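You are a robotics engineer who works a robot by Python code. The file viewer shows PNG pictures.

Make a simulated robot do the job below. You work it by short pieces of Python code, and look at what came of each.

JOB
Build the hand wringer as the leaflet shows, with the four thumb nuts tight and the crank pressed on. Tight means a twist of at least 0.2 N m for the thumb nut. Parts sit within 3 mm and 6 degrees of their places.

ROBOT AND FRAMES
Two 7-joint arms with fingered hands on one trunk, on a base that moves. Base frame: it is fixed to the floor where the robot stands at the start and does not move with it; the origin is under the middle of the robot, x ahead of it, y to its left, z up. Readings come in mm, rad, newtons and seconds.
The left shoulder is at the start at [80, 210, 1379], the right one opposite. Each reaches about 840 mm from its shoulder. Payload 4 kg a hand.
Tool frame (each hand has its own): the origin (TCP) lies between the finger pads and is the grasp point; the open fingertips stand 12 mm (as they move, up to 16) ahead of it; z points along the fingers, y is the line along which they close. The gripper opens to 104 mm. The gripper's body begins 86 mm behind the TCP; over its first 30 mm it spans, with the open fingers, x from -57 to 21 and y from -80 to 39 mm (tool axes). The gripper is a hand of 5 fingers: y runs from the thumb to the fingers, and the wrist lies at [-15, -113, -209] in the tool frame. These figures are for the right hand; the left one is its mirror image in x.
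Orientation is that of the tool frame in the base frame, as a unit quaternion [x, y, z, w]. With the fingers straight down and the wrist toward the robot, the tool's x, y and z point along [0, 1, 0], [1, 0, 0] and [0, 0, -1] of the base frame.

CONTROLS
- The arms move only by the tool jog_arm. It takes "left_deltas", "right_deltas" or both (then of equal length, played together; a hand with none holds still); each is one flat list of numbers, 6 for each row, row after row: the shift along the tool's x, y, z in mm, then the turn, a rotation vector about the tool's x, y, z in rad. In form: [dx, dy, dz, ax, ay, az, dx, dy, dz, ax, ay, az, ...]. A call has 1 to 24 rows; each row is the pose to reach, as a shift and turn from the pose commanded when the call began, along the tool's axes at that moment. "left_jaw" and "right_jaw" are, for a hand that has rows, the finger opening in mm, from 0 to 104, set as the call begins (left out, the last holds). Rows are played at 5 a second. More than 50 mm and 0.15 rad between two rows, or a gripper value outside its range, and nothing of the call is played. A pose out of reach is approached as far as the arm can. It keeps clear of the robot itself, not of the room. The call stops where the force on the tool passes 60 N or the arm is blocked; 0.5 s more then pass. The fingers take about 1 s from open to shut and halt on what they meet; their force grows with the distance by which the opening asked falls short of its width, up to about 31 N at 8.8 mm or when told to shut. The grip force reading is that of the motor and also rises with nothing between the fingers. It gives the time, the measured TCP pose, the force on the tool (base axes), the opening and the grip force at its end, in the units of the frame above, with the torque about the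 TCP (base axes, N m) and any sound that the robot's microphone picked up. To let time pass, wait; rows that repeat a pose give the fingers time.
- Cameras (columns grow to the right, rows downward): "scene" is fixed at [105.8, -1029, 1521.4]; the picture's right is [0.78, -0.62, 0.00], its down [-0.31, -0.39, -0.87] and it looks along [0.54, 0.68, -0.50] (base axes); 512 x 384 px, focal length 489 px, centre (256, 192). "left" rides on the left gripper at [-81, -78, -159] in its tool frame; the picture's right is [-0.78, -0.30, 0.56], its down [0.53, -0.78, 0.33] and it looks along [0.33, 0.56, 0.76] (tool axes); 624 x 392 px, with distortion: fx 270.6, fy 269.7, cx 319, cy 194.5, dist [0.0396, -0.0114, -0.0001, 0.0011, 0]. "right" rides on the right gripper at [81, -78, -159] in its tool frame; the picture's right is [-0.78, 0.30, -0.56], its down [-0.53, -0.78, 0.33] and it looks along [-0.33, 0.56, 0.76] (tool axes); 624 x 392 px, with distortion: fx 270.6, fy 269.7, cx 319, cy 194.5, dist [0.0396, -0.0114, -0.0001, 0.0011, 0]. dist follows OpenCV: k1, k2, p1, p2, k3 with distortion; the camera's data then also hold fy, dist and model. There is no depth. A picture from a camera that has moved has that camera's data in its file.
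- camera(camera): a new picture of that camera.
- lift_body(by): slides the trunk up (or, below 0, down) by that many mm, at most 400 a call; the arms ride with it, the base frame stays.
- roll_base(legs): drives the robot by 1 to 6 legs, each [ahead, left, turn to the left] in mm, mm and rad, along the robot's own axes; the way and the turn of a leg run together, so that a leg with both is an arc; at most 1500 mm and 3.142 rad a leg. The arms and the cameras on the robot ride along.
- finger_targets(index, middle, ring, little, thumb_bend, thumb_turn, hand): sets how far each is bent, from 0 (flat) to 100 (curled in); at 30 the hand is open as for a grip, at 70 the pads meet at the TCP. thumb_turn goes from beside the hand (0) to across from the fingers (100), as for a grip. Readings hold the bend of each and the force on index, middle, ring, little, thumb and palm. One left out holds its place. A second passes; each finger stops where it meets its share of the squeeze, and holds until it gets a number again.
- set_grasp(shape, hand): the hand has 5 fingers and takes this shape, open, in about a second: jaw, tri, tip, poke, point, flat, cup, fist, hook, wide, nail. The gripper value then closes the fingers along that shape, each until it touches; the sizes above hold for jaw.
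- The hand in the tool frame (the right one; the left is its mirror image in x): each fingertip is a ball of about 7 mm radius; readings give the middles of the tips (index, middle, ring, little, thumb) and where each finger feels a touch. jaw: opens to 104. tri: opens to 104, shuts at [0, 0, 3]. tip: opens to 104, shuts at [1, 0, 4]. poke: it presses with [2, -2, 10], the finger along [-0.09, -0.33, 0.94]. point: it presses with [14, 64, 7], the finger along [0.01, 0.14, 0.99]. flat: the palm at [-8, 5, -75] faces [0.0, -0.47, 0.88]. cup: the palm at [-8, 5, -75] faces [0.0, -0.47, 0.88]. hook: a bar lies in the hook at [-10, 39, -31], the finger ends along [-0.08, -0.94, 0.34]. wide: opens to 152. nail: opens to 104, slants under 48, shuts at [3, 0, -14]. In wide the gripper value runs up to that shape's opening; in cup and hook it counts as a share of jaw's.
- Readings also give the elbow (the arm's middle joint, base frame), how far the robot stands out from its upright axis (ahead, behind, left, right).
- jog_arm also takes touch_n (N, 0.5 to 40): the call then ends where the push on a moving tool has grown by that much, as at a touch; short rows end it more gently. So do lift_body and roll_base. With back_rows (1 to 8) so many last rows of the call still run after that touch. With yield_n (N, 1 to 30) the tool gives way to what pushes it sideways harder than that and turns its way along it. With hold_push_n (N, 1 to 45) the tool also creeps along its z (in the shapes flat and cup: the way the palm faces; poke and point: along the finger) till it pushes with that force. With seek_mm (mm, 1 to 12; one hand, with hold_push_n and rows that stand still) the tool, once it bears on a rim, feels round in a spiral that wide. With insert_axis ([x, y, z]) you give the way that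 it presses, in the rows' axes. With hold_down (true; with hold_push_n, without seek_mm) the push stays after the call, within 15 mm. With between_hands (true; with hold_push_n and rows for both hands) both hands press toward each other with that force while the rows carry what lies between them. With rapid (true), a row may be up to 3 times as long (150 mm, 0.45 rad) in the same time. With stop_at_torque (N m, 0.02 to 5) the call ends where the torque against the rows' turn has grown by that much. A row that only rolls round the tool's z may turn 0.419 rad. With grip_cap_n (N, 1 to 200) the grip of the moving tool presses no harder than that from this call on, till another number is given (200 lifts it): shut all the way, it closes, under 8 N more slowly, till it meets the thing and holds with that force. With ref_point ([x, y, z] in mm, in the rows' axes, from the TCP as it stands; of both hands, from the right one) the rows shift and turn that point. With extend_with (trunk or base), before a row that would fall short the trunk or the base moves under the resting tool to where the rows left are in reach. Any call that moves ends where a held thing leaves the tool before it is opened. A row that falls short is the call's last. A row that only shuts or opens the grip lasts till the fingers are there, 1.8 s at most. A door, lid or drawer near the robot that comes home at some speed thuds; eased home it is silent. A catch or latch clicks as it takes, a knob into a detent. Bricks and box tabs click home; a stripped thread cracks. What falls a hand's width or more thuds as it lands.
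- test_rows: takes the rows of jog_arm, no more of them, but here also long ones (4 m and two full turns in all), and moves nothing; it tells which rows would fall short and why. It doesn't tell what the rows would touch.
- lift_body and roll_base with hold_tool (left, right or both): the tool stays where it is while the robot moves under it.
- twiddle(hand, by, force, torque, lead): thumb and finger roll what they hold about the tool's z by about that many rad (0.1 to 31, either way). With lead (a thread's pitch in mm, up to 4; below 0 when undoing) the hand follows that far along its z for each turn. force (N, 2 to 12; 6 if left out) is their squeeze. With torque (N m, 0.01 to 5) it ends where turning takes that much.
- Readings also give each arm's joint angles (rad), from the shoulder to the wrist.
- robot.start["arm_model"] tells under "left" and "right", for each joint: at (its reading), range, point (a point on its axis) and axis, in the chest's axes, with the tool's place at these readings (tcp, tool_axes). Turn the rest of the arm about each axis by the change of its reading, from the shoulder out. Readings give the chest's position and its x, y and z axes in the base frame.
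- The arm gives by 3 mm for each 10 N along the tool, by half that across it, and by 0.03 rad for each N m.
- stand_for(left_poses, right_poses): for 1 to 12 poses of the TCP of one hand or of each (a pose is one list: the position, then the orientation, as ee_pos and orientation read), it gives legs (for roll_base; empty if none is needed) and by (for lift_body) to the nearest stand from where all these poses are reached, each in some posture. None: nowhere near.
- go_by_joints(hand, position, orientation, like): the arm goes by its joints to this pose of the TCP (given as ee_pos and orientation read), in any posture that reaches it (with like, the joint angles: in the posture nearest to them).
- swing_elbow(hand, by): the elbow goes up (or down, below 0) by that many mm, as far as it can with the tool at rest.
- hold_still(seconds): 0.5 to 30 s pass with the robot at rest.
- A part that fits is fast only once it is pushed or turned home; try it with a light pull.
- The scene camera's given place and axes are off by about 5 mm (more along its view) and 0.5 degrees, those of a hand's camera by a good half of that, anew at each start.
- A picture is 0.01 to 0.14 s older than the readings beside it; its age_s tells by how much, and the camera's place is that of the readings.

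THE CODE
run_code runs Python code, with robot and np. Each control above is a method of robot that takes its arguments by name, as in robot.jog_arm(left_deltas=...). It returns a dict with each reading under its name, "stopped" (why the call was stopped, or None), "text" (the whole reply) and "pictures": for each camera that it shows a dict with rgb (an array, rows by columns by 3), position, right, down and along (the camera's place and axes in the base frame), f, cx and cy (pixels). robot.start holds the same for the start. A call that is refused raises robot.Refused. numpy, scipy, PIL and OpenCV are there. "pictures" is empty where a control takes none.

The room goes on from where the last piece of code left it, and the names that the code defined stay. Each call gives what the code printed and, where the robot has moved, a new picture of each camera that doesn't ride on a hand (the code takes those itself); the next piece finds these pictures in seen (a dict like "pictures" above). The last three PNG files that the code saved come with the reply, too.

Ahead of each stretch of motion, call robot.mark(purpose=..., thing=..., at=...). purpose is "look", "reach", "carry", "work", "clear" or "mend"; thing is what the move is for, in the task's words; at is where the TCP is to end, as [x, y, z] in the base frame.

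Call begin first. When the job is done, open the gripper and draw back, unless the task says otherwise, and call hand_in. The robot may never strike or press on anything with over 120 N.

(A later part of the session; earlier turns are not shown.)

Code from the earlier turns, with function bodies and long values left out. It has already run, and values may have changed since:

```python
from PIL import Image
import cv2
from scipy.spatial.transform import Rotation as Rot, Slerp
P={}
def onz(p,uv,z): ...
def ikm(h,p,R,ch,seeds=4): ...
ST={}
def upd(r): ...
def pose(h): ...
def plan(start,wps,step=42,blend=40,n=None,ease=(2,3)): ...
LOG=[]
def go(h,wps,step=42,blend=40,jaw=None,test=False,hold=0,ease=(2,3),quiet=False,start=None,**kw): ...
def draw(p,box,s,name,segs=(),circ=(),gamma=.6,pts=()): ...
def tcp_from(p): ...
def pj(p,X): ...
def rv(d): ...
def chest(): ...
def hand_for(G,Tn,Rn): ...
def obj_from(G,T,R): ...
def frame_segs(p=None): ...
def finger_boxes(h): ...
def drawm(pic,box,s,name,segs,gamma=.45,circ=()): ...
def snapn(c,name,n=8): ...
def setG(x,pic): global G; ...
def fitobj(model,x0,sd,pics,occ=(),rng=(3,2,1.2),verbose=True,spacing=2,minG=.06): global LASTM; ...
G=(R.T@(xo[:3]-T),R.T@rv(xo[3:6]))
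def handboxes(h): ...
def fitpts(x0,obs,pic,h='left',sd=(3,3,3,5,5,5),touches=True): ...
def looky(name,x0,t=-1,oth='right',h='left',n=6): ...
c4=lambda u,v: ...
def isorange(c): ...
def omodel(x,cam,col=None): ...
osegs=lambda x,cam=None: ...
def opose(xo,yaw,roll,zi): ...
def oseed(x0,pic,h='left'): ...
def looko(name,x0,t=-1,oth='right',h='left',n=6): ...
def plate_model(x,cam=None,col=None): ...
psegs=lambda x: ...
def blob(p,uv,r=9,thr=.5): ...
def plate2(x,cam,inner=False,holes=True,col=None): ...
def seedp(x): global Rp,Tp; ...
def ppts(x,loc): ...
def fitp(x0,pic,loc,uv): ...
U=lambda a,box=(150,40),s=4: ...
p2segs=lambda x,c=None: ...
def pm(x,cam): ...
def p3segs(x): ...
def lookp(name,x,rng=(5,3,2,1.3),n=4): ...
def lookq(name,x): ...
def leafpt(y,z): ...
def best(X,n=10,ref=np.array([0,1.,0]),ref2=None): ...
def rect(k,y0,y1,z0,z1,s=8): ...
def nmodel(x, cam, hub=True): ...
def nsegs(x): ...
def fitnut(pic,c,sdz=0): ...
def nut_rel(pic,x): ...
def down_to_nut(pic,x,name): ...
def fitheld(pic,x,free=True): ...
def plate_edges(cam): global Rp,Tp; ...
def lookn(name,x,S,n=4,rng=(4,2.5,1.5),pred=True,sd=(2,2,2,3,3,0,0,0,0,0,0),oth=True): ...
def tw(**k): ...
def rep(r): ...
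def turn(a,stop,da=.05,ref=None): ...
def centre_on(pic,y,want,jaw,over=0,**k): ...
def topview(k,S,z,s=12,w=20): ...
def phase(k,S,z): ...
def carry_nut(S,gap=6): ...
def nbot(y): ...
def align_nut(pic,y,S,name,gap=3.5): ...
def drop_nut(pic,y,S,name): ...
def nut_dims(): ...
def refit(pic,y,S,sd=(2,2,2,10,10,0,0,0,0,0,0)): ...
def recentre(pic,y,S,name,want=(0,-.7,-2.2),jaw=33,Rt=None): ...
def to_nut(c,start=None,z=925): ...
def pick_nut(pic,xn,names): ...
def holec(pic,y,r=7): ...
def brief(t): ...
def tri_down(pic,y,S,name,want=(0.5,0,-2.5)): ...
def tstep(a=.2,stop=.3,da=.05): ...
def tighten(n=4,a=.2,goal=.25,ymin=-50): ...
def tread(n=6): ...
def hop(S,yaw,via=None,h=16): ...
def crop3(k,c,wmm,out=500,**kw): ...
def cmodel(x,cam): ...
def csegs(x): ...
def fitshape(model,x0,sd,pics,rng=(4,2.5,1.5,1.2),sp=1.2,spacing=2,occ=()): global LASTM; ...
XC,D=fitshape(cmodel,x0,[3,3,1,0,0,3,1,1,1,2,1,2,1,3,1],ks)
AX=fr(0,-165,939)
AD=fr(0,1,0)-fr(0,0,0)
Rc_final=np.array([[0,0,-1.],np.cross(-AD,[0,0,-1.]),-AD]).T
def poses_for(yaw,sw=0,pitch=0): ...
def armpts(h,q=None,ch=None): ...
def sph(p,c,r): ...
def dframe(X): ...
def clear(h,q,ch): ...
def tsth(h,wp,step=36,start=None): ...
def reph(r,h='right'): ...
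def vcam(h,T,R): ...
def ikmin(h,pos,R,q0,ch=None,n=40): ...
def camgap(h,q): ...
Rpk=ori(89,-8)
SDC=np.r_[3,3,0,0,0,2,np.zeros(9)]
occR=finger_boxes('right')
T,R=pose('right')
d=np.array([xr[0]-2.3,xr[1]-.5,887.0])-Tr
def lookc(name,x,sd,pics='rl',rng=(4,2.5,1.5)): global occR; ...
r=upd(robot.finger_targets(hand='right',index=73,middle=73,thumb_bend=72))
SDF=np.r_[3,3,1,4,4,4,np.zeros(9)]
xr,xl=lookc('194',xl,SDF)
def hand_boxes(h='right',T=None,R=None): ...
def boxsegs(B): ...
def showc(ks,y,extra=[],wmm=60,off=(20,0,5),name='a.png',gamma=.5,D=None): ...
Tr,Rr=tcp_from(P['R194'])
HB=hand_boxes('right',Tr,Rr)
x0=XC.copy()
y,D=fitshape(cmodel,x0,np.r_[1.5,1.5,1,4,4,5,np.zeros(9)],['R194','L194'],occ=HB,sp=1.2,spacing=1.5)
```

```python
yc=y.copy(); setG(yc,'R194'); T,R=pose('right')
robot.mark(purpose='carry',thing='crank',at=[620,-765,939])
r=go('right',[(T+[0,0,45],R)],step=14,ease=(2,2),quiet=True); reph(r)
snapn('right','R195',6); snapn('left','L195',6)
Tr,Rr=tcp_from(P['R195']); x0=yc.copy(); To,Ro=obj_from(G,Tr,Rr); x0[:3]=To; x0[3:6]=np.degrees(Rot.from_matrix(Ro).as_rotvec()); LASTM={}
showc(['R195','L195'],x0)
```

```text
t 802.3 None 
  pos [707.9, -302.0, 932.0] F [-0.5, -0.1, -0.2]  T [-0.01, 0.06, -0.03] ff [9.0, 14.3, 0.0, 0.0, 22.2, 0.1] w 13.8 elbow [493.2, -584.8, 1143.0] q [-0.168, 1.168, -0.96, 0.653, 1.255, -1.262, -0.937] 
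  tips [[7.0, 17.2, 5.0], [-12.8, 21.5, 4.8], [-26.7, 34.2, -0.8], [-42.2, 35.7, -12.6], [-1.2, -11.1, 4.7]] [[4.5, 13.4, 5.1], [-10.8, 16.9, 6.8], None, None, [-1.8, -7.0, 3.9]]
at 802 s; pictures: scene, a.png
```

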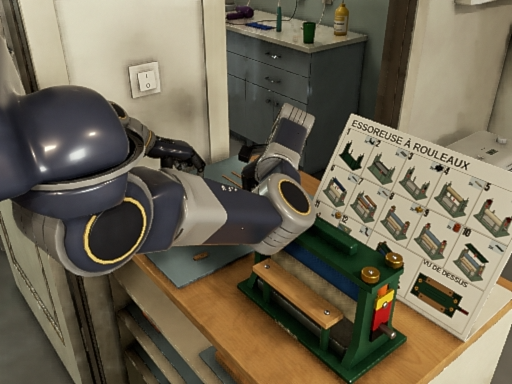

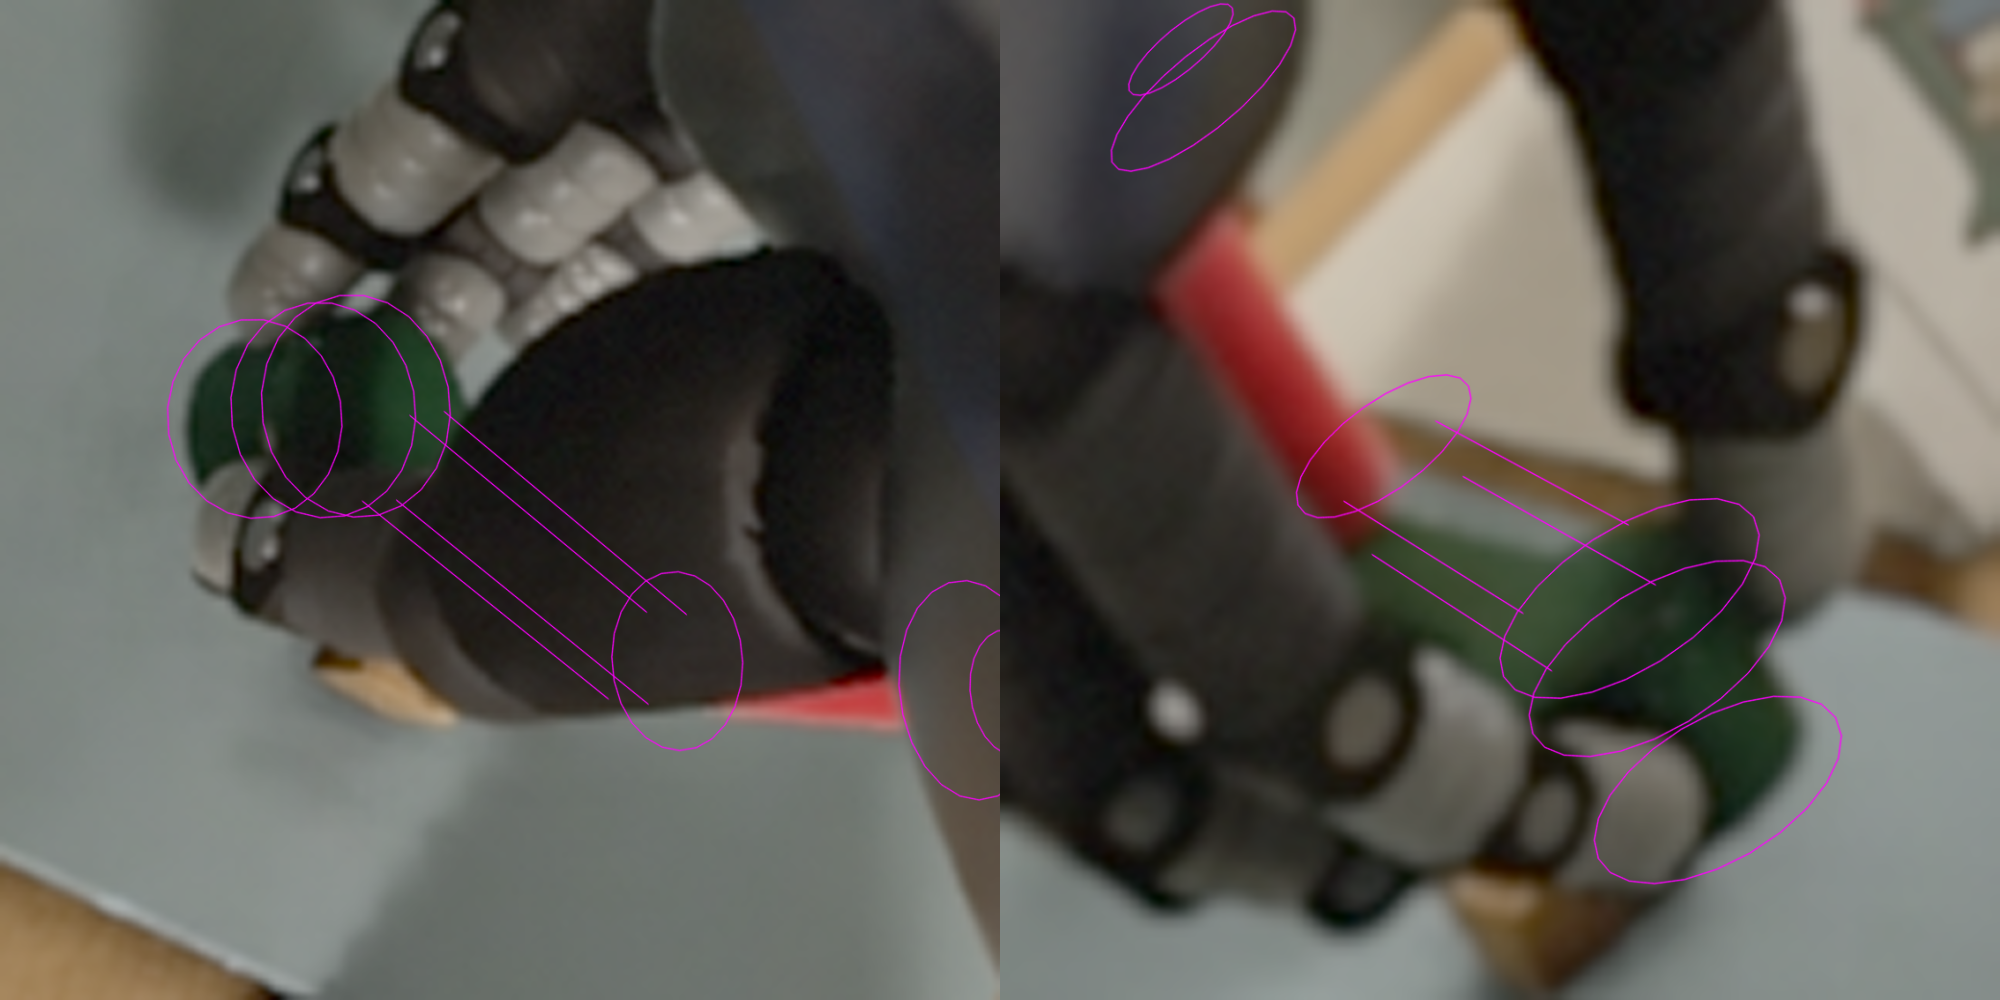

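```python
import time
time.sleep(1.5)
snapn('right','R196',6); snapn('left','L196',6)
print(robot.camera(camera='right')['text'][:400])
ims=[]
for a,b,box,s in(('R195','R196',(250,150,410,290),6),('L195','L196',(345,0,475,140),6)):
    d=np.abs(P[a]['rgb']-P[b]['rgb']).max(2); print(d[box[1]:box[3],box[0]:box[2]].mean().round(2),d[box[1]:box[3],box[0]:box[2]].max().round(1))
    ims.append(draw(P[b],box,s,None,gamma=.5)); 
Image.fromarray(np.hstack(ims)).save('b.png')
HB=hand_boxes('right',Tr,Rr)
x1=x0.copy(); x1[:3]=Tr+Rr@np.array([-5.5,4.5,-4.5]); x1[3:6]=[-4,4,3]
y,D=fitshape(cmodel,x1,np.r_[2,2,2,6,6,6,np.zeros(9)],['R196','L196'],occ=HB[:-2],sp=1.2,spacing=1.5,rng=(5,3.5,2.5,1.5))
showc(['R196','L196'],y,D=D)
```

```text
taken
2.44 9.2
1.5 4.8
[713.74, -296.94, 936.06, -1.82, 5.57, -0.72, 12.5, 25.0, 12.6, 7.5, 6.14, 52.74, 10.33, 49.59, 4.52] [0.93, 0.83, 0.97, 0.58, 0.42, 0.48]
{'R196': ([0.2, 0.7, 0.4], 39), 'L196': ([-0.9, -0.9, -0.4], 81)}
at 802 s; pictures: b.png, a.png
```

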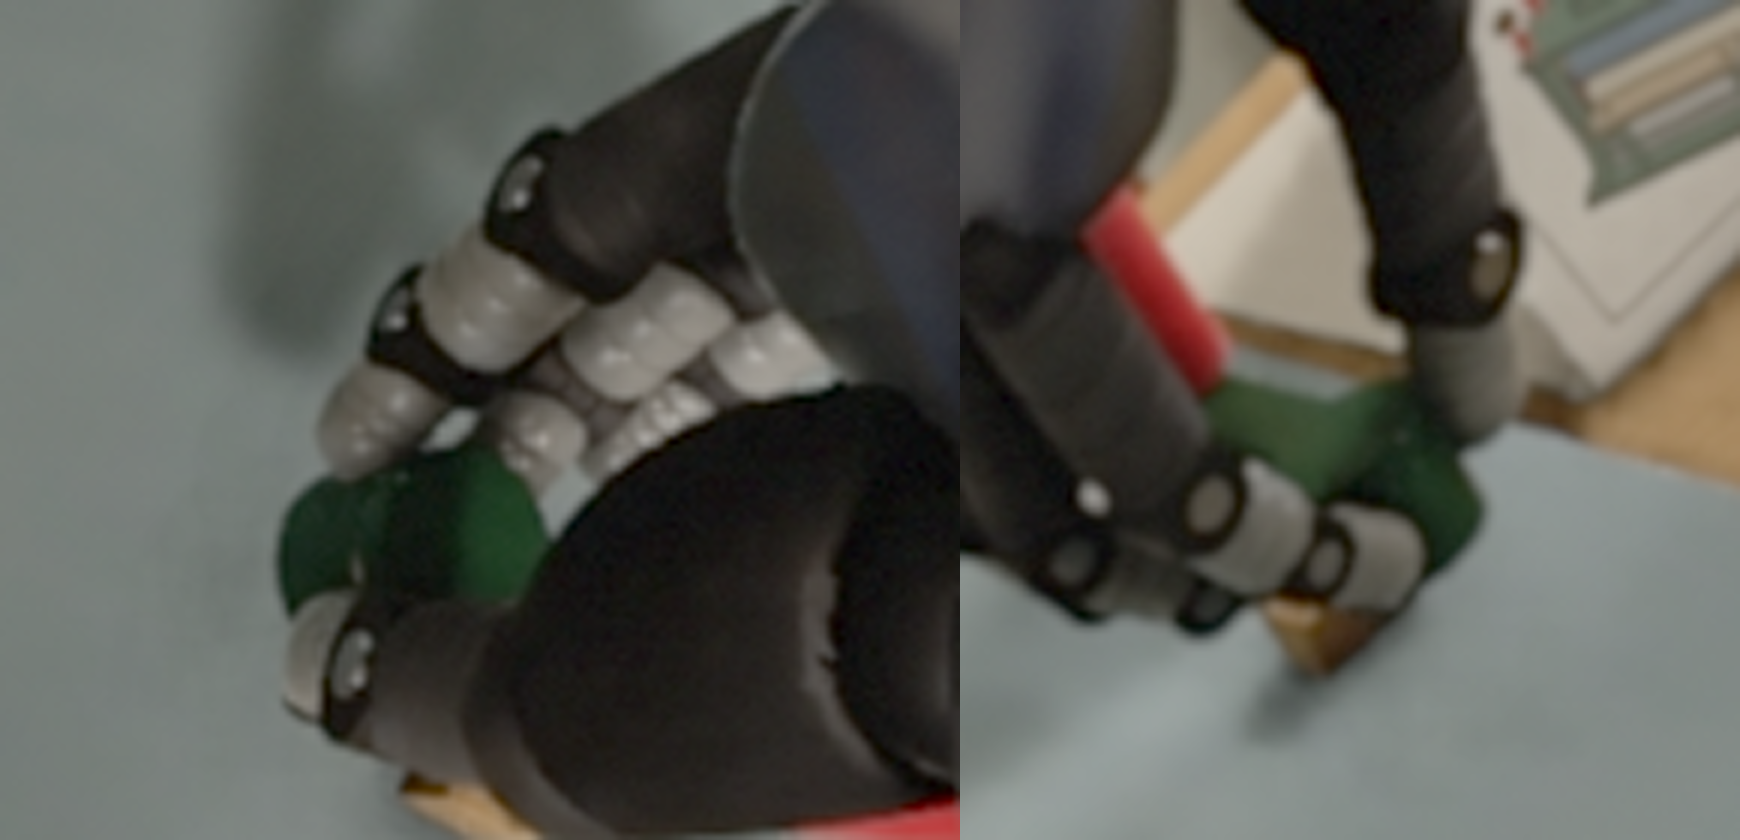

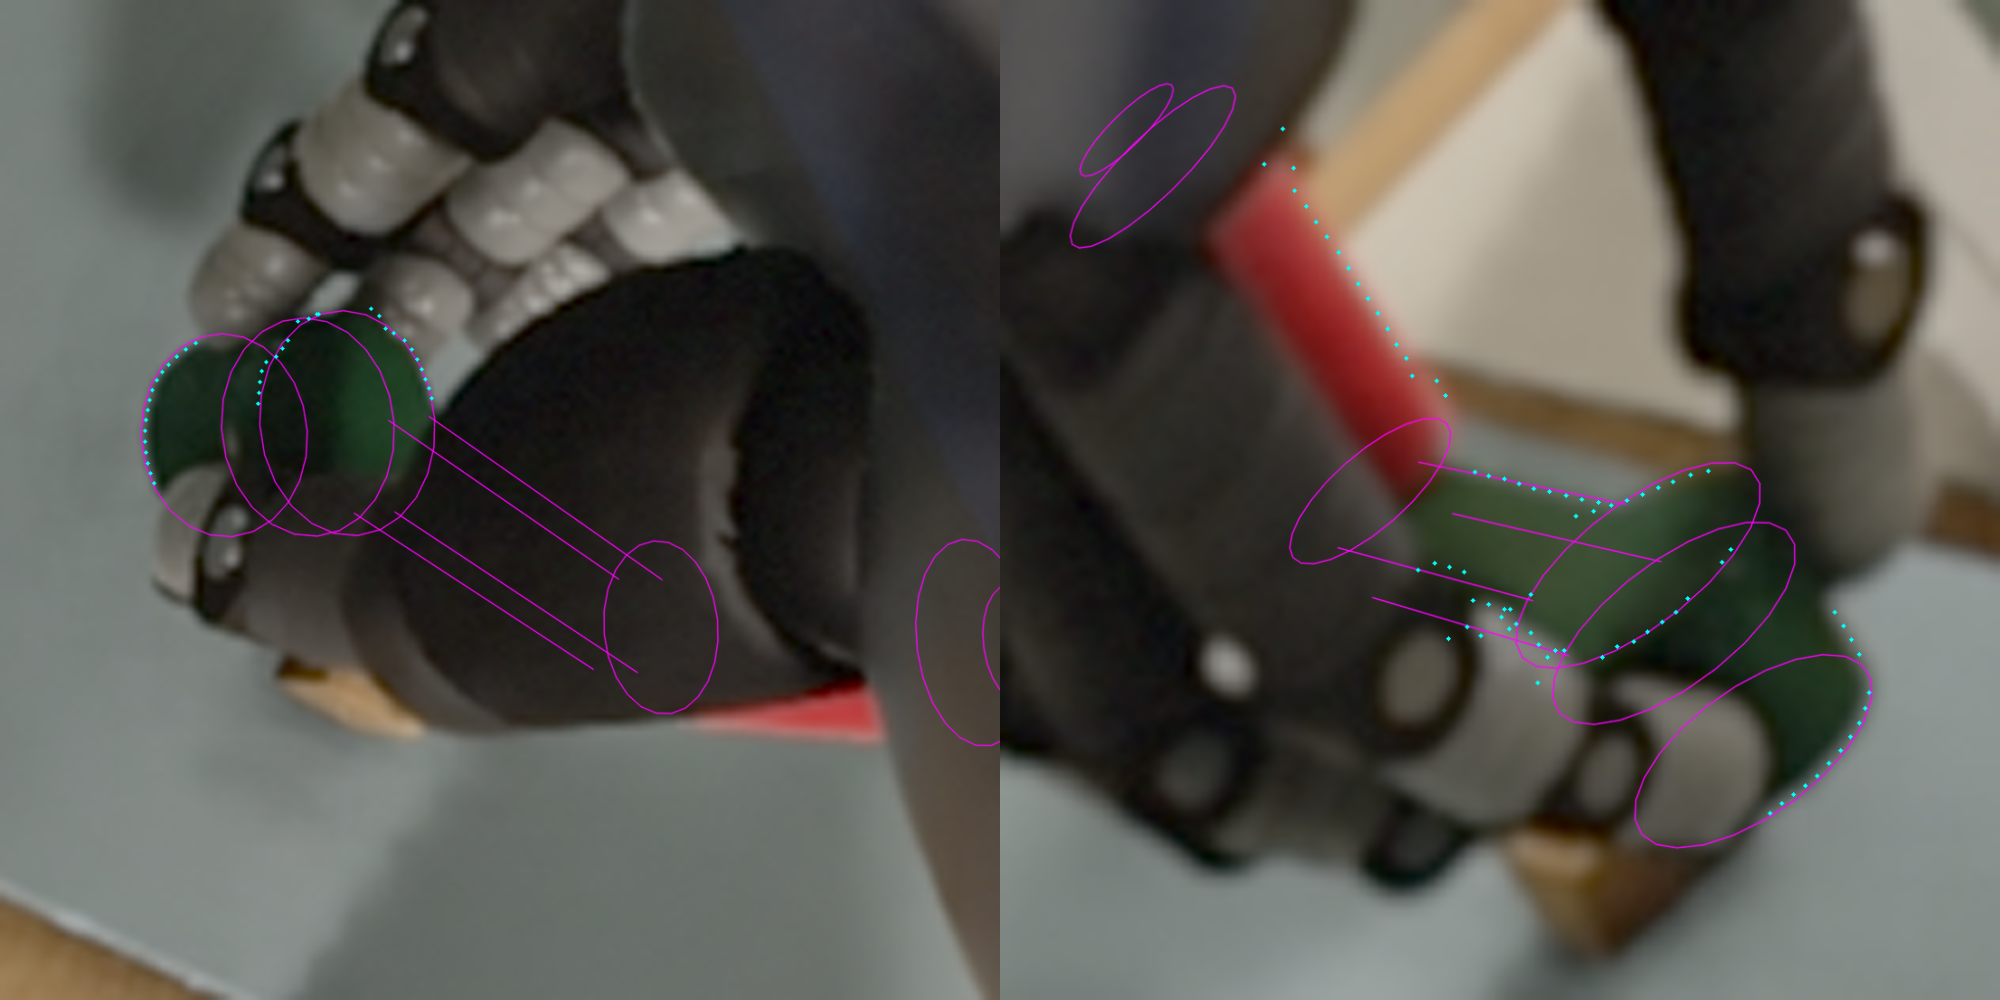

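```python
yc=y.copy(); yc[:3]-=D['R196']; setG(yc,'R196'); print(G[0].round(1),G[1].round(3))
def press_pose(gap,sw=0,G_=None):
    Rn=Rot.from_rotvec(AD*np.radians(sw)).as_matrix()@Rc_final
    return hand_for(G_ or G,AX-AD*(25+gap),Rn)
for sw in(0,15,30):
  for gap in(25,0,-20):
    Tf,Rf=press_pose(gap,sw)
    for dy in(0,-120):
        q,e,m,el=ikm('right',Tf,Rf,chest()+[0,dy,0]); print(sw,gap,dy,Tf.round(),q.round(2),round(e),round(m,2),el.round(),'camgap',round(camgap('right',q)))
T,R=pose('right'); Tf,Rf=press_pose(28,0)
from scipy.spatial.transform import Slerp
sl=Slerp([0,1],Rot.from_matrix([R,Rf])); S_=lambda t:sl(t).as_matrix()
wpR=[(np.array([706,-335,1090.]),S_(0),60),(np.array([690,-520,1125.]),S_(.08),60),(np.array([650,-770,1120.]),S_(.4),60),(np.array([625,-805,1000.]),S_(.85),40),(Tf,Rf)]
tsth('right',wpR)
q=np.array(ST['right_joint angles'])
for i,(p_,R_) in enumerate(plan(pose('right'),wpR,40,40)):
    q,e,m,el=ikmin('right',p_,R_,q,n=15); To,Ro=obj_from(G,p_,R_); print(i,p_.round(),q.round(2),round(e),el.round(),clear('right',q,chest()),round(min(dframe(To+Ro@np.array(v)) for v in([0,0,-25.],[53,0,-5.],[53,0,45.]))-13),round(camgap('right',q)))
```

```text
[-7.2  4.3 -4.2] [[-0.995  0.002 -0.096]
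 [ 0.013  0.994 -0.107]
 [ 0.095 -0.108 -0.99 ]]
0 25 0 [ 615. -785.  946.] [ 1.01  0.84 -0.44  0.33  1.72 -1.82 -0.51] 0 0.19 [ 333. -796. 1057.] camgap 100
0 25 -120 [ 615. -785.  946.] [ 1.06  0.45 -0.54  0.97  1.71 -1.62 -0.25] 0 0.39 [ 276. -838.  992.] camgap 112
0 0 0 [ 615. -760.  946.] [ 1.06  0.74 -0.56  0.53  1.8  -1.75 -0.42] 0 0.25 [ 312. -784. 1038.] camgap 105
0 0 -120 [ 615. -760.  946.] [ 1.    0.38 -0.48  1.05  1.66 -1.59 -0.22] 0 0.41 [ 272. -818.  985.] camgap 113
0 -20 0 [ 615. -740.  946.] [ 1.09  0.68 -0.6   0.65  1.81 -1.71 -0.37] 0 0.29 [ 300. -773. 1026.] camgap 107
0 -20 -120 [ 615. -740.  946.] [ 0.95  0.33 -0.43  1.1   1.62 -1.57 -0.21] 0 0.43 [ 269. -803.  980.] camgap 113
15 25 0 [ 617. -785.  947.] [ 1.07  0.84 -0.62  0.45  1.74 -1.76 -0.21] 0 0.25 [ 321. -805. 1058.] camgap 111
15 25 -120 [ 617. -785.  947.] [ 1.1   0.48 -0.63  1.03  1.63 -1.6   0.04] 0 0.41 [ 274. -848.  996.] camgap 114
15 0 0 [ 617. -760.  947.] [ 1.11  0.76 -0.69  0.62  1.78 -1.71 -0.14] 0 0.3 [ 303. -794. 1042.] camgap 113
15 0 -120 [ 617. -760.  947.] [ 1.05  0.41 -0.57  1.11  1.57 -1.58  0.07] 0 0.43 [ 271. -828.  988.] camgap 114
15 -20 0 [ 617. -740.  947.] [ 1.13  0.7  -0.68  0.73  1.75 -1.68 -0.09] 0 0.33 [ 295. -781. 1030.] camgap 114
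15 -20 -120 [ 617. -740.  947.] [ 1.    0.36 -0.51  1.17  1.53 -1.57  0.09] 0 0.44 [ 268. -812.  983.] camgap 114
30 25 0 [ 619. -785.  947.] [ 1.09  0.88 -0.75  0.49  1.75 -1.74  0.04] 0 0.27 [ 320. -816. 1069.] camgap 114
30 25 -120 [ 619. -785.  947.] [ 1.14  0.54 -0.76  1.06  1.6  -1.59  0.32] 0 0.42 [ 275. -868. 1006.] camgap 114
30 0 0 [ 619. -760.  947.] [ 1.12  0.8  -0.77  0.65  1.73 -1.7   0.12] 0 0.31 [ 305. -804. 1051.] camgap 114
30 0 -120 [ 619. -760.  947.] [ 1.1   0.47 -0.71  1.14  1.54 -1.58  0.36] 0 0.43 [ 272. -849.  996.] camgap 114
30 -20 0 [ 619. -740.  947.] [ 1.15  0.75 -0.8   0.76  1.73 -1.67  0.18] 0 0.34 [ 295. -795. 1041.] camgap 114
30 -20 -120 [ 619. -740.  947.] [ 1.06  0.42 -0.66  1.19  1.49 -1.57  0.39] 0 0.44 [ 271. -832.  989.] camgap 114
29 every row is in reach
0 [ 708. -305.  945.] [-0.14  1.18 -0.96  0.68  1.26 -1.29 -0.93] 0 [ 500. -589. 1144.] [59. 90. 77. 73.] 129 100
1 [ 707. -310.  971.] [-0.12  1.2  -0.95  0.73  1.26 -1.34 -0.89] 0 [ 504. -596. 1152.] [ 73. 110.  86.  87.] 123 99
2 [ 707. -318. 1009.] [-0.08  1.25 -0.94  0.79  1.28 -1.42 -0.84] 0 [ 510. -604. 1165.] [ 87. 143. 100. 115.] 116 97
3 [ 706. -328. 1048.] [-0.06  1.31 -0.92  0.83  1.3  -1.49 -0.81] 0 [ 515. -611. 1181.] [104. 178. 114. 147.] 107 95
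4 [ 705. -349. 1080.] [-0.    1.35 -0.89  0.89  1.33 -1.56 -0.78] 0 [ 517. -627. 1191.] [112. 207. 117. 173.] 89 94
5 [ 702. -384. 1099.] [ 0.09  1.35 -0.86  0.96  1.36 -1.63 -0.77] 0 [ 515. -652. 1190.] [105. 224. 112. 189.] 61 92
6 [ 698. -422. 1107.] [ 0.19  1.33 -0.84  1.03  1.38 -1.68 -0.77] 0 [ 508. -680. 1184.] [ 99. 234. 107. 196.] 38 90
7 [ 695. -461. 1114.] [ 0.28  1.31 -0.81  1.07  1.42 -1.73 -0.78] 0 [ 499. -704. 1180.] [100. 240. 111. 203.] 37 87
8 [ 691. -500. 1120.] [ 0.36  1.3  -0.78  1.09  1.45 -1.78 -0.8 ] 0 [ 489. -727. 1176.] [103. 242. 120. 210.] 48 84
9 [ 686. -539. 1123.] [ 0.45  1.28 -0.75  1.09  1.48 -1.83 -0.81] 0 [ 477. -748. 1171.] [107. 236. 130. 213.] 56 81
10 [ 681. -578. 1124.] [ 0.53  1.26 -0.71  1.07  1.52 -1.87 -0.82] 0 [ 463. -766. 1165.] [113. 227. 128. 213.] 54 79
11 [ 674. -617. 1123.] [ 0.61  1.25 -0.68  1.03  1.55 -1.92 -0.84] 0 [ 450. -782. 1160.] [121. 220. 122. 213.] 49 76
12 [ 668. -656. 1122.] [ 0.68  1.24 -0.65  0.95  1.58 -1.96 -0.85] 0 [ 438. -796. 1159.] [133. 222. 108. 213.] 44 73
13 [ 662. -695. 1121.] [ 0.73  1.26 -0.63  0.85  1.6  -2.   -0.88] 0 [ 428. -808. 1162.] [148. 234. 104. 219.] 30 70
14 [ 655. -734. 1119.] [ 0.8   1.3  -0.67  0.71  1.67 -2.01 -0.92] 9 [ 418. -824. 1174.] [171. 253. 109. 231.] 30 67
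15 [ 649. -764. 1110.] [ 0.84  1.32 -0.72  0.56  1.74 -2.01 -0.94] 13 [ 410. -834. 1181.] [186. 267. 115. 240.] 39 65
16 [ 645. -777. 1095.] [ 0.86  1.3  -0.75  0.47  1.79 -2.01 -0.93] 9 [ 403. -837. 1176.] [189. 269. 114. 239.] 41 67
17 [ 641. -783. 1077.] [ 0.88  1.26 -0.74  0.42  1.81 -2.01 -0.88] 0 [ 397. -837. 1164.] [186. 267. 110. 233.] 42 70
18 [ 637. -788. 1059.] [ 0.89  1.22 -0.72  0.36  1.82 -1.99 -0.84] 0 [ 390. -836. 1152.] [185. 267. 111. 228.] 44 74
19 [ 634. -793. 1041.] [ 0.91  1.18 -0.71  0.3   1.84 -1.97 -0.8 ] 0 [ 384. -834. 1142.] [185. 270. 116. 226.] 47 77
20 [ 630. -798. 1023.] [ 0.92  1.14 -0.69  0.24  1.86 -1.96 -0.77] 0 [ 379. -832. 1132.] [186. 274. 124. 226.] 52 80
21 [ 626. -802. 1004.] [ 0.94  1.1  -0.68  0.19  1.87 -1.93 -0.72] 0 [ 372. -830. 1120.] [189. 275. 131. 226.] 54 84
22 [ 622. -799.  982.] [ 0.97  1.02 -0.66  0.21  1.89 -1.89 -0.65] 0 [ 357. -824. 1100.] [193. 270. 131. 222.] 51 90
23 [ 618. -793.  964.] [ 1.01  0.95 -0.66  0.26  1.9  -1.84 -0.58] 0 [ 343. -817. 1082.] [199. 263. 127. 217.] 45 95
24 [ 616. -789.  952.] [ 1.03  0.9  -0.65  0.29  1.9  -1.81 -0.54] 0 [ 334. -811. 1071.] [202. 258. 123. 213.] 41 98
25 [ 615. -788.  946.] [ 1.04  0.87 -0.65  0.3   1.9  -1.8  -0.53] 0 [ 329. -808. 1065.] [204. 255. 121. 212.] 39 99
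at 802 s; pictures: scene
```

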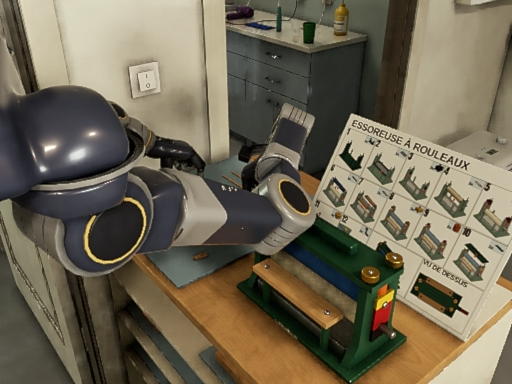

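```python
W_=np.array([530,-990,920.]); cand=[]
for k,p in P.items():
    v=W_-p['position']
    if v@p['along']<80: continue
    u=pj(p,W_); H,Wd=p['rgb'].shape[:2]
    if 10<u[0]<Wd-10 and 10<u[1]<H-10 and (v@p['along'])/np.linalg.norm(v)>.55: cand.append((k,u.round().tolist(),p['position'].round().tolist()))
for c in cand: print(c)
```

```text
('R0', [496.0, 307.0], [243.0, -293.0, 1283.0])
('R1', [360.0, 295.0], [389.0, -699.0, 1282.0])
('L34', [369.0, 71.0], [496.0, -566.0, 1168.0])
('L35', [370.0, 67.0], [498.0, -570.0, 1166.0])
('L36', [384.0, 43.0], [479.0, -579.0, 1151.0])
('L37', [377.0, 42.0], [483.0, -578.0, 1143.0])
('L38', [367.0, 37.0], [481.0, -577.0, 1125.0])
('L50', [353.0, 82.0], [546.0, -596.0, 1231.0])
('L51', [365.0, 92.0], [543.0, -589.0, 1224.0])
('L52', [367.0, 91.0], [540.0, -591.0, 1222.0])
('L53', [366.0, 91.0], [540.0, -590.0, 1222.0])
('L54', [344.0, 55.0], [542.0, -588.0, 1145.0])
('L57', [299.0, 37.0], [568.0, -354.0, 1245.0])
('L58', [327.0, 41.0], [556.0, -342.0, 1234.0])
('L59', [326.0, 39.0], [555.0, -343.0, 1229.0])
('L93', [372.0, 83.0], [527.0, -591.0, 1201.0])
('L94', [363.0, 92.0], [538.0, -575.0, 1192.0])
('L95', [358.0, 91.0], [540.0, -574.0, 1186.0])
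('L96', [358.0, 92.0], [540.0, -574.0, 1186.0])
('L97', [346.0, 76.0], [534.0, -578.0, 1166.0])
('L98', [348.0, 77.0], [535.0, -578.0, 1167.0])
('L107', [359.0, 58.0], [518.0, -614.0, 1200.0])
('L108', [358.0, 63.0], [520.0, -604.0, 1189.0])
('L109', [353.0, 58.0], [522.0, -606.0, 1176.0])
('L110', [352.0, 58.0], [522.0, -606.0, 1176.0])
('L119', [344.0, 17.0], [506.0, -346.0, 1229.0])
('L134', [610.0, 54.0], [479.0, -722.0, 1243.0])
('L138', [614.0, 38.0], [478.0, -724.0, 1219.0])
('L139', [519.0, 42.0], [454.0, -708.0, 1205.0])
('L141', [582.0, 32.0], [474.0, -717.0, 1216.0])
('L142', [420.0, 54.0], [470.0, -661.0, 1220.0])
('L146', [585.0, 31.0], [475.0, -714.0, 1217.0])
('L147', [509.0, 28.0], [473.0, -691.0, 1216.0])
('L148', [396.0, 55.0], [480.0, -646.0, 1216.0])
at 802 s; pictures: none, as the robot has not moved
```

```python
def boxe(lo,hi): lo,hi=np.array(lo,float),np.array(hi,float); return boxsegs([((lo+hi)/2,np.eye(3),(hi-lo)/2)])
def dens(S): return [[a+(b-a)*t for t in np.linspace(0,1,8)] for a,b in S]
def safe(p,S): return [s for s in S if all(((x-p['position'])@p['along'])/np.linalg.norm(x-p['position'])>.45 for x in s)]
S=dens(boxe([470,-1080,860],[660,-800,1000])+boxe([-130,-900,0],[430,-690,1]))
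ims=[draw(P[k],(0,0,624,392),2,None,segs=safe(P[k],S),gamma=.6) for k in('R0','R1','L51','L142')]
ims=[cv2.resize(i,(1000,628)) for i in ims]
Image.fromarray(np.vstack([np.hstack(ims[:2]),np.hstack(ims[2:])])).save('a.png')
```

```text
at 802 s; pictures: a.png
```

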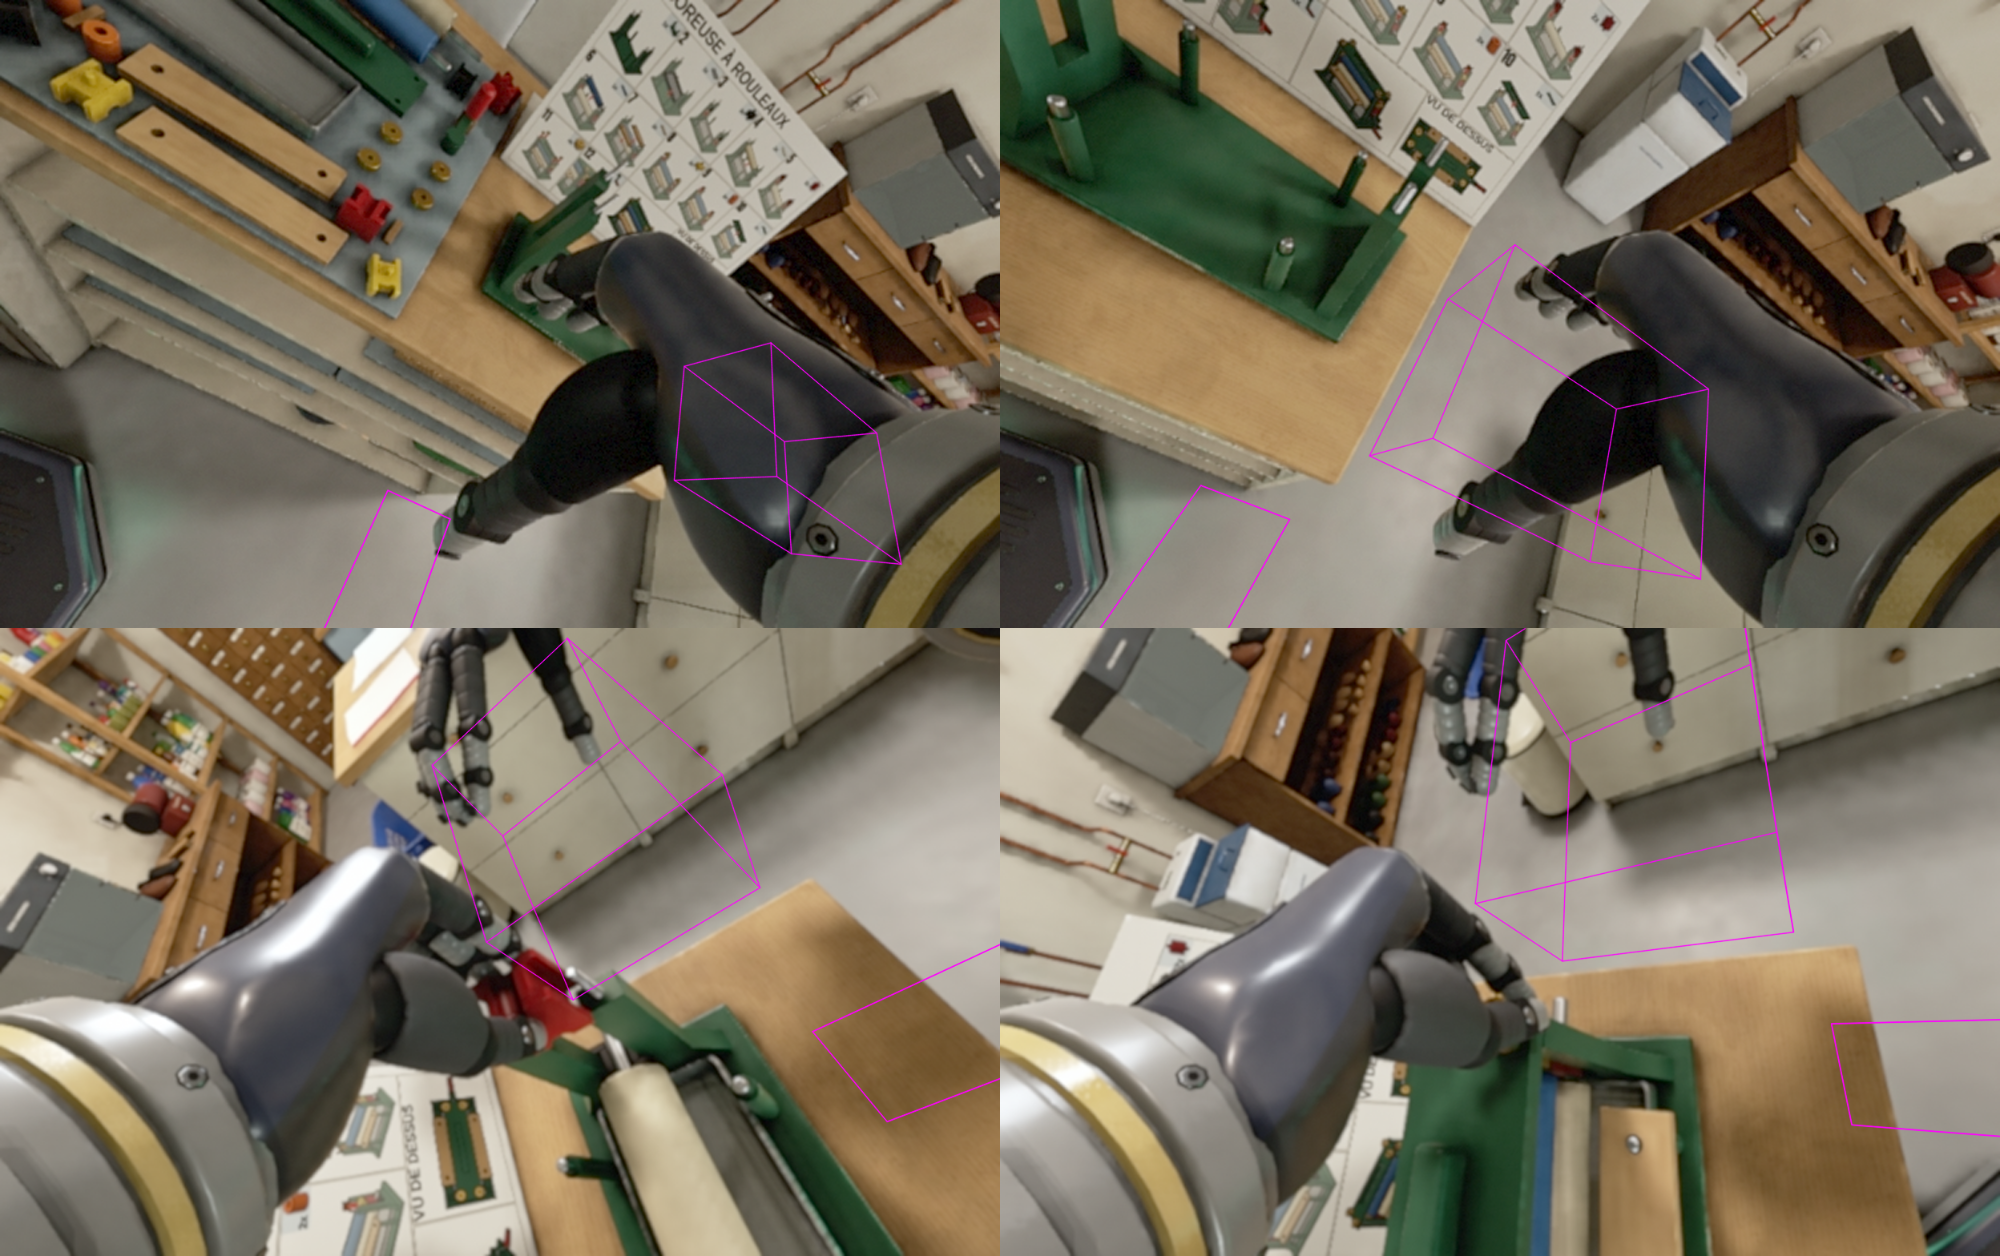

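```python
s=624/1000
print('cabinet feet',onz(P['L51'],np.array([645*s,(842-628)*s]),0),onz(P['L51'],np.array([790*s,(745-628)*s]),0),onz(P['L142'],np.array([(1605-1000)*s,(805-628)*s]),0))
snapn('scene','S197',4)
a=draw(P['S197'],(100,270,300,384),5,None,gamma=.6); b=draw(P['R0'],(180,190,340,304),5,None,gamma=.6)
Image.fromarray(np.hstack([a,b])).save('a.png')
print(robot.start['text'][robot.start['text'].find('stands out'):][:60]); print(ST['stands out'])
```

```text
cabinet feet [  461.340625   -1689.73365414     0.        ] [  -38.86794718 -1674.96845719     0.        ] [  961.31529469 -1707.09752714     0.        ]
stands out: [570.0, 270.0, 299.0, 437.0]
chest position: [1.
[625.0, 270.0, 365.0, 284.0]
at 802 s; pictures: a.png
```

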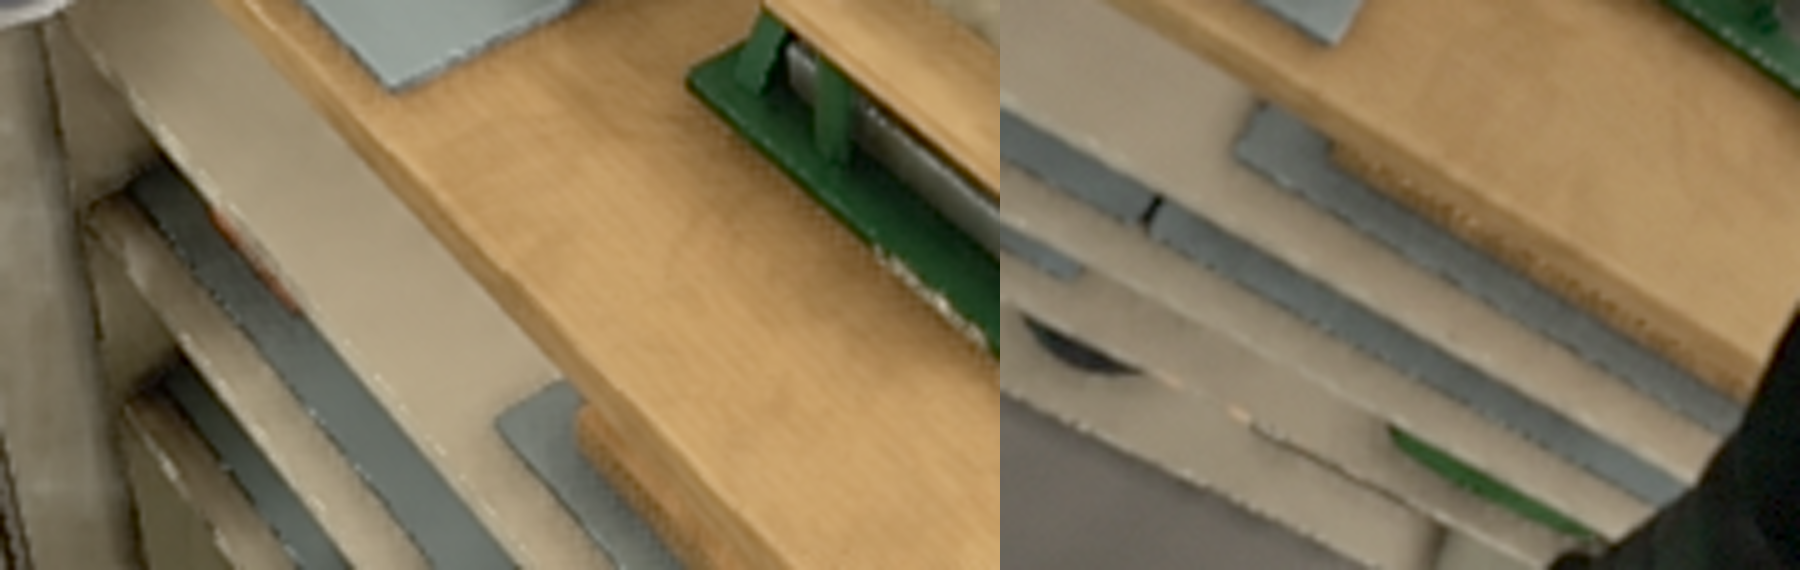

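```python
T,R=pose('right')
r=go('right',[(np.array([704,-325,1050.]),R,60),(np.array([700,-400,1112.]),R)],step=38,ease=(3,3),quiet=True); reph(r)
if r['stopped'] is None and ST['right_finger forces'][4]>12:
    r=upd(robot.roll_base(legs=[[0,-160,0]])); LOG.append(r['text']); reph(r); print(ST['robot x, y, heading'],ST['left_ee_pos'],ST['chest position'])
    snapn('right','R198',4); snapn('left','L198',4)
    Tr,Rr=tcp_from(P['R198']); x0=yc.copy(); To,Ro=obj_from(G,Tr,Rr); x0[:3]=To; x0[3:6]=np.degrees(Rot.from_matrix(Ro).as_rotvec()); LASTM={}
    showc(['R198'],x0); draw(P['L198'],(0,0,624,392),2,'b.png',segs=frame_segs(),gamma=.7)
```

```text
t 804.7 None 
  pos [698.8, -398.2, 1111.3] F [-0.1, -0.4, 0.3]  T [0.04, 0.01, 0.01] ff [8.9, 14.4, 0.0, 0.0, 22.0, 0.0] w 13.4 elbow [513.2, -662.7, 1201.0] q [0.112, 1.377, -0.88, 1.004, 1.37, -1.658, -0.773] 
  tips [[7.1, 15.7, 4.5], [-12.8, 21.5, 4.8], [-26.7, 34.2, -0.8], [-42.2, 35.7, -12.6], [-1.2, -11.1, 4.7]] [[4.1, 12.8, 4.5], [-10.4, 16.4, 5.9], None, None, [-3.4, -7.6, 4.2]]
t 806.6 None 
  pos [698.3, -565.8, 1111.1] F [1.1, -0.2, -0.5]  T [0.01, 0.01, 0.01] ff [8.9, 14.3, 0.0, 0.0, 21.9, 0.0] w 13.4 elbow [509.9, -830.0, 1199.1] q [0.112, 1.377, -0.88, 1.002, 1.37, -1.658, -0.773] 
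  tips [[7.1, 15.7, 4.5], [-12.8, 21.5, 4.8], [-26.7, 34.2, -0.8], [-42.2, 35.7, -12.6], [-1.6, -10.6, 3.8]] [[4.4, 13.2, 5.3], [-11.0, 16.2, 6.6], None, None, [-3.2, -6.7, 3.6]]
[144.5, -575.0, -0.005] [614.2, -313.4, 955.1] [147.9, -570.4, 1270.5]
at 807 s; pictures: scene, a.png, b.png
```

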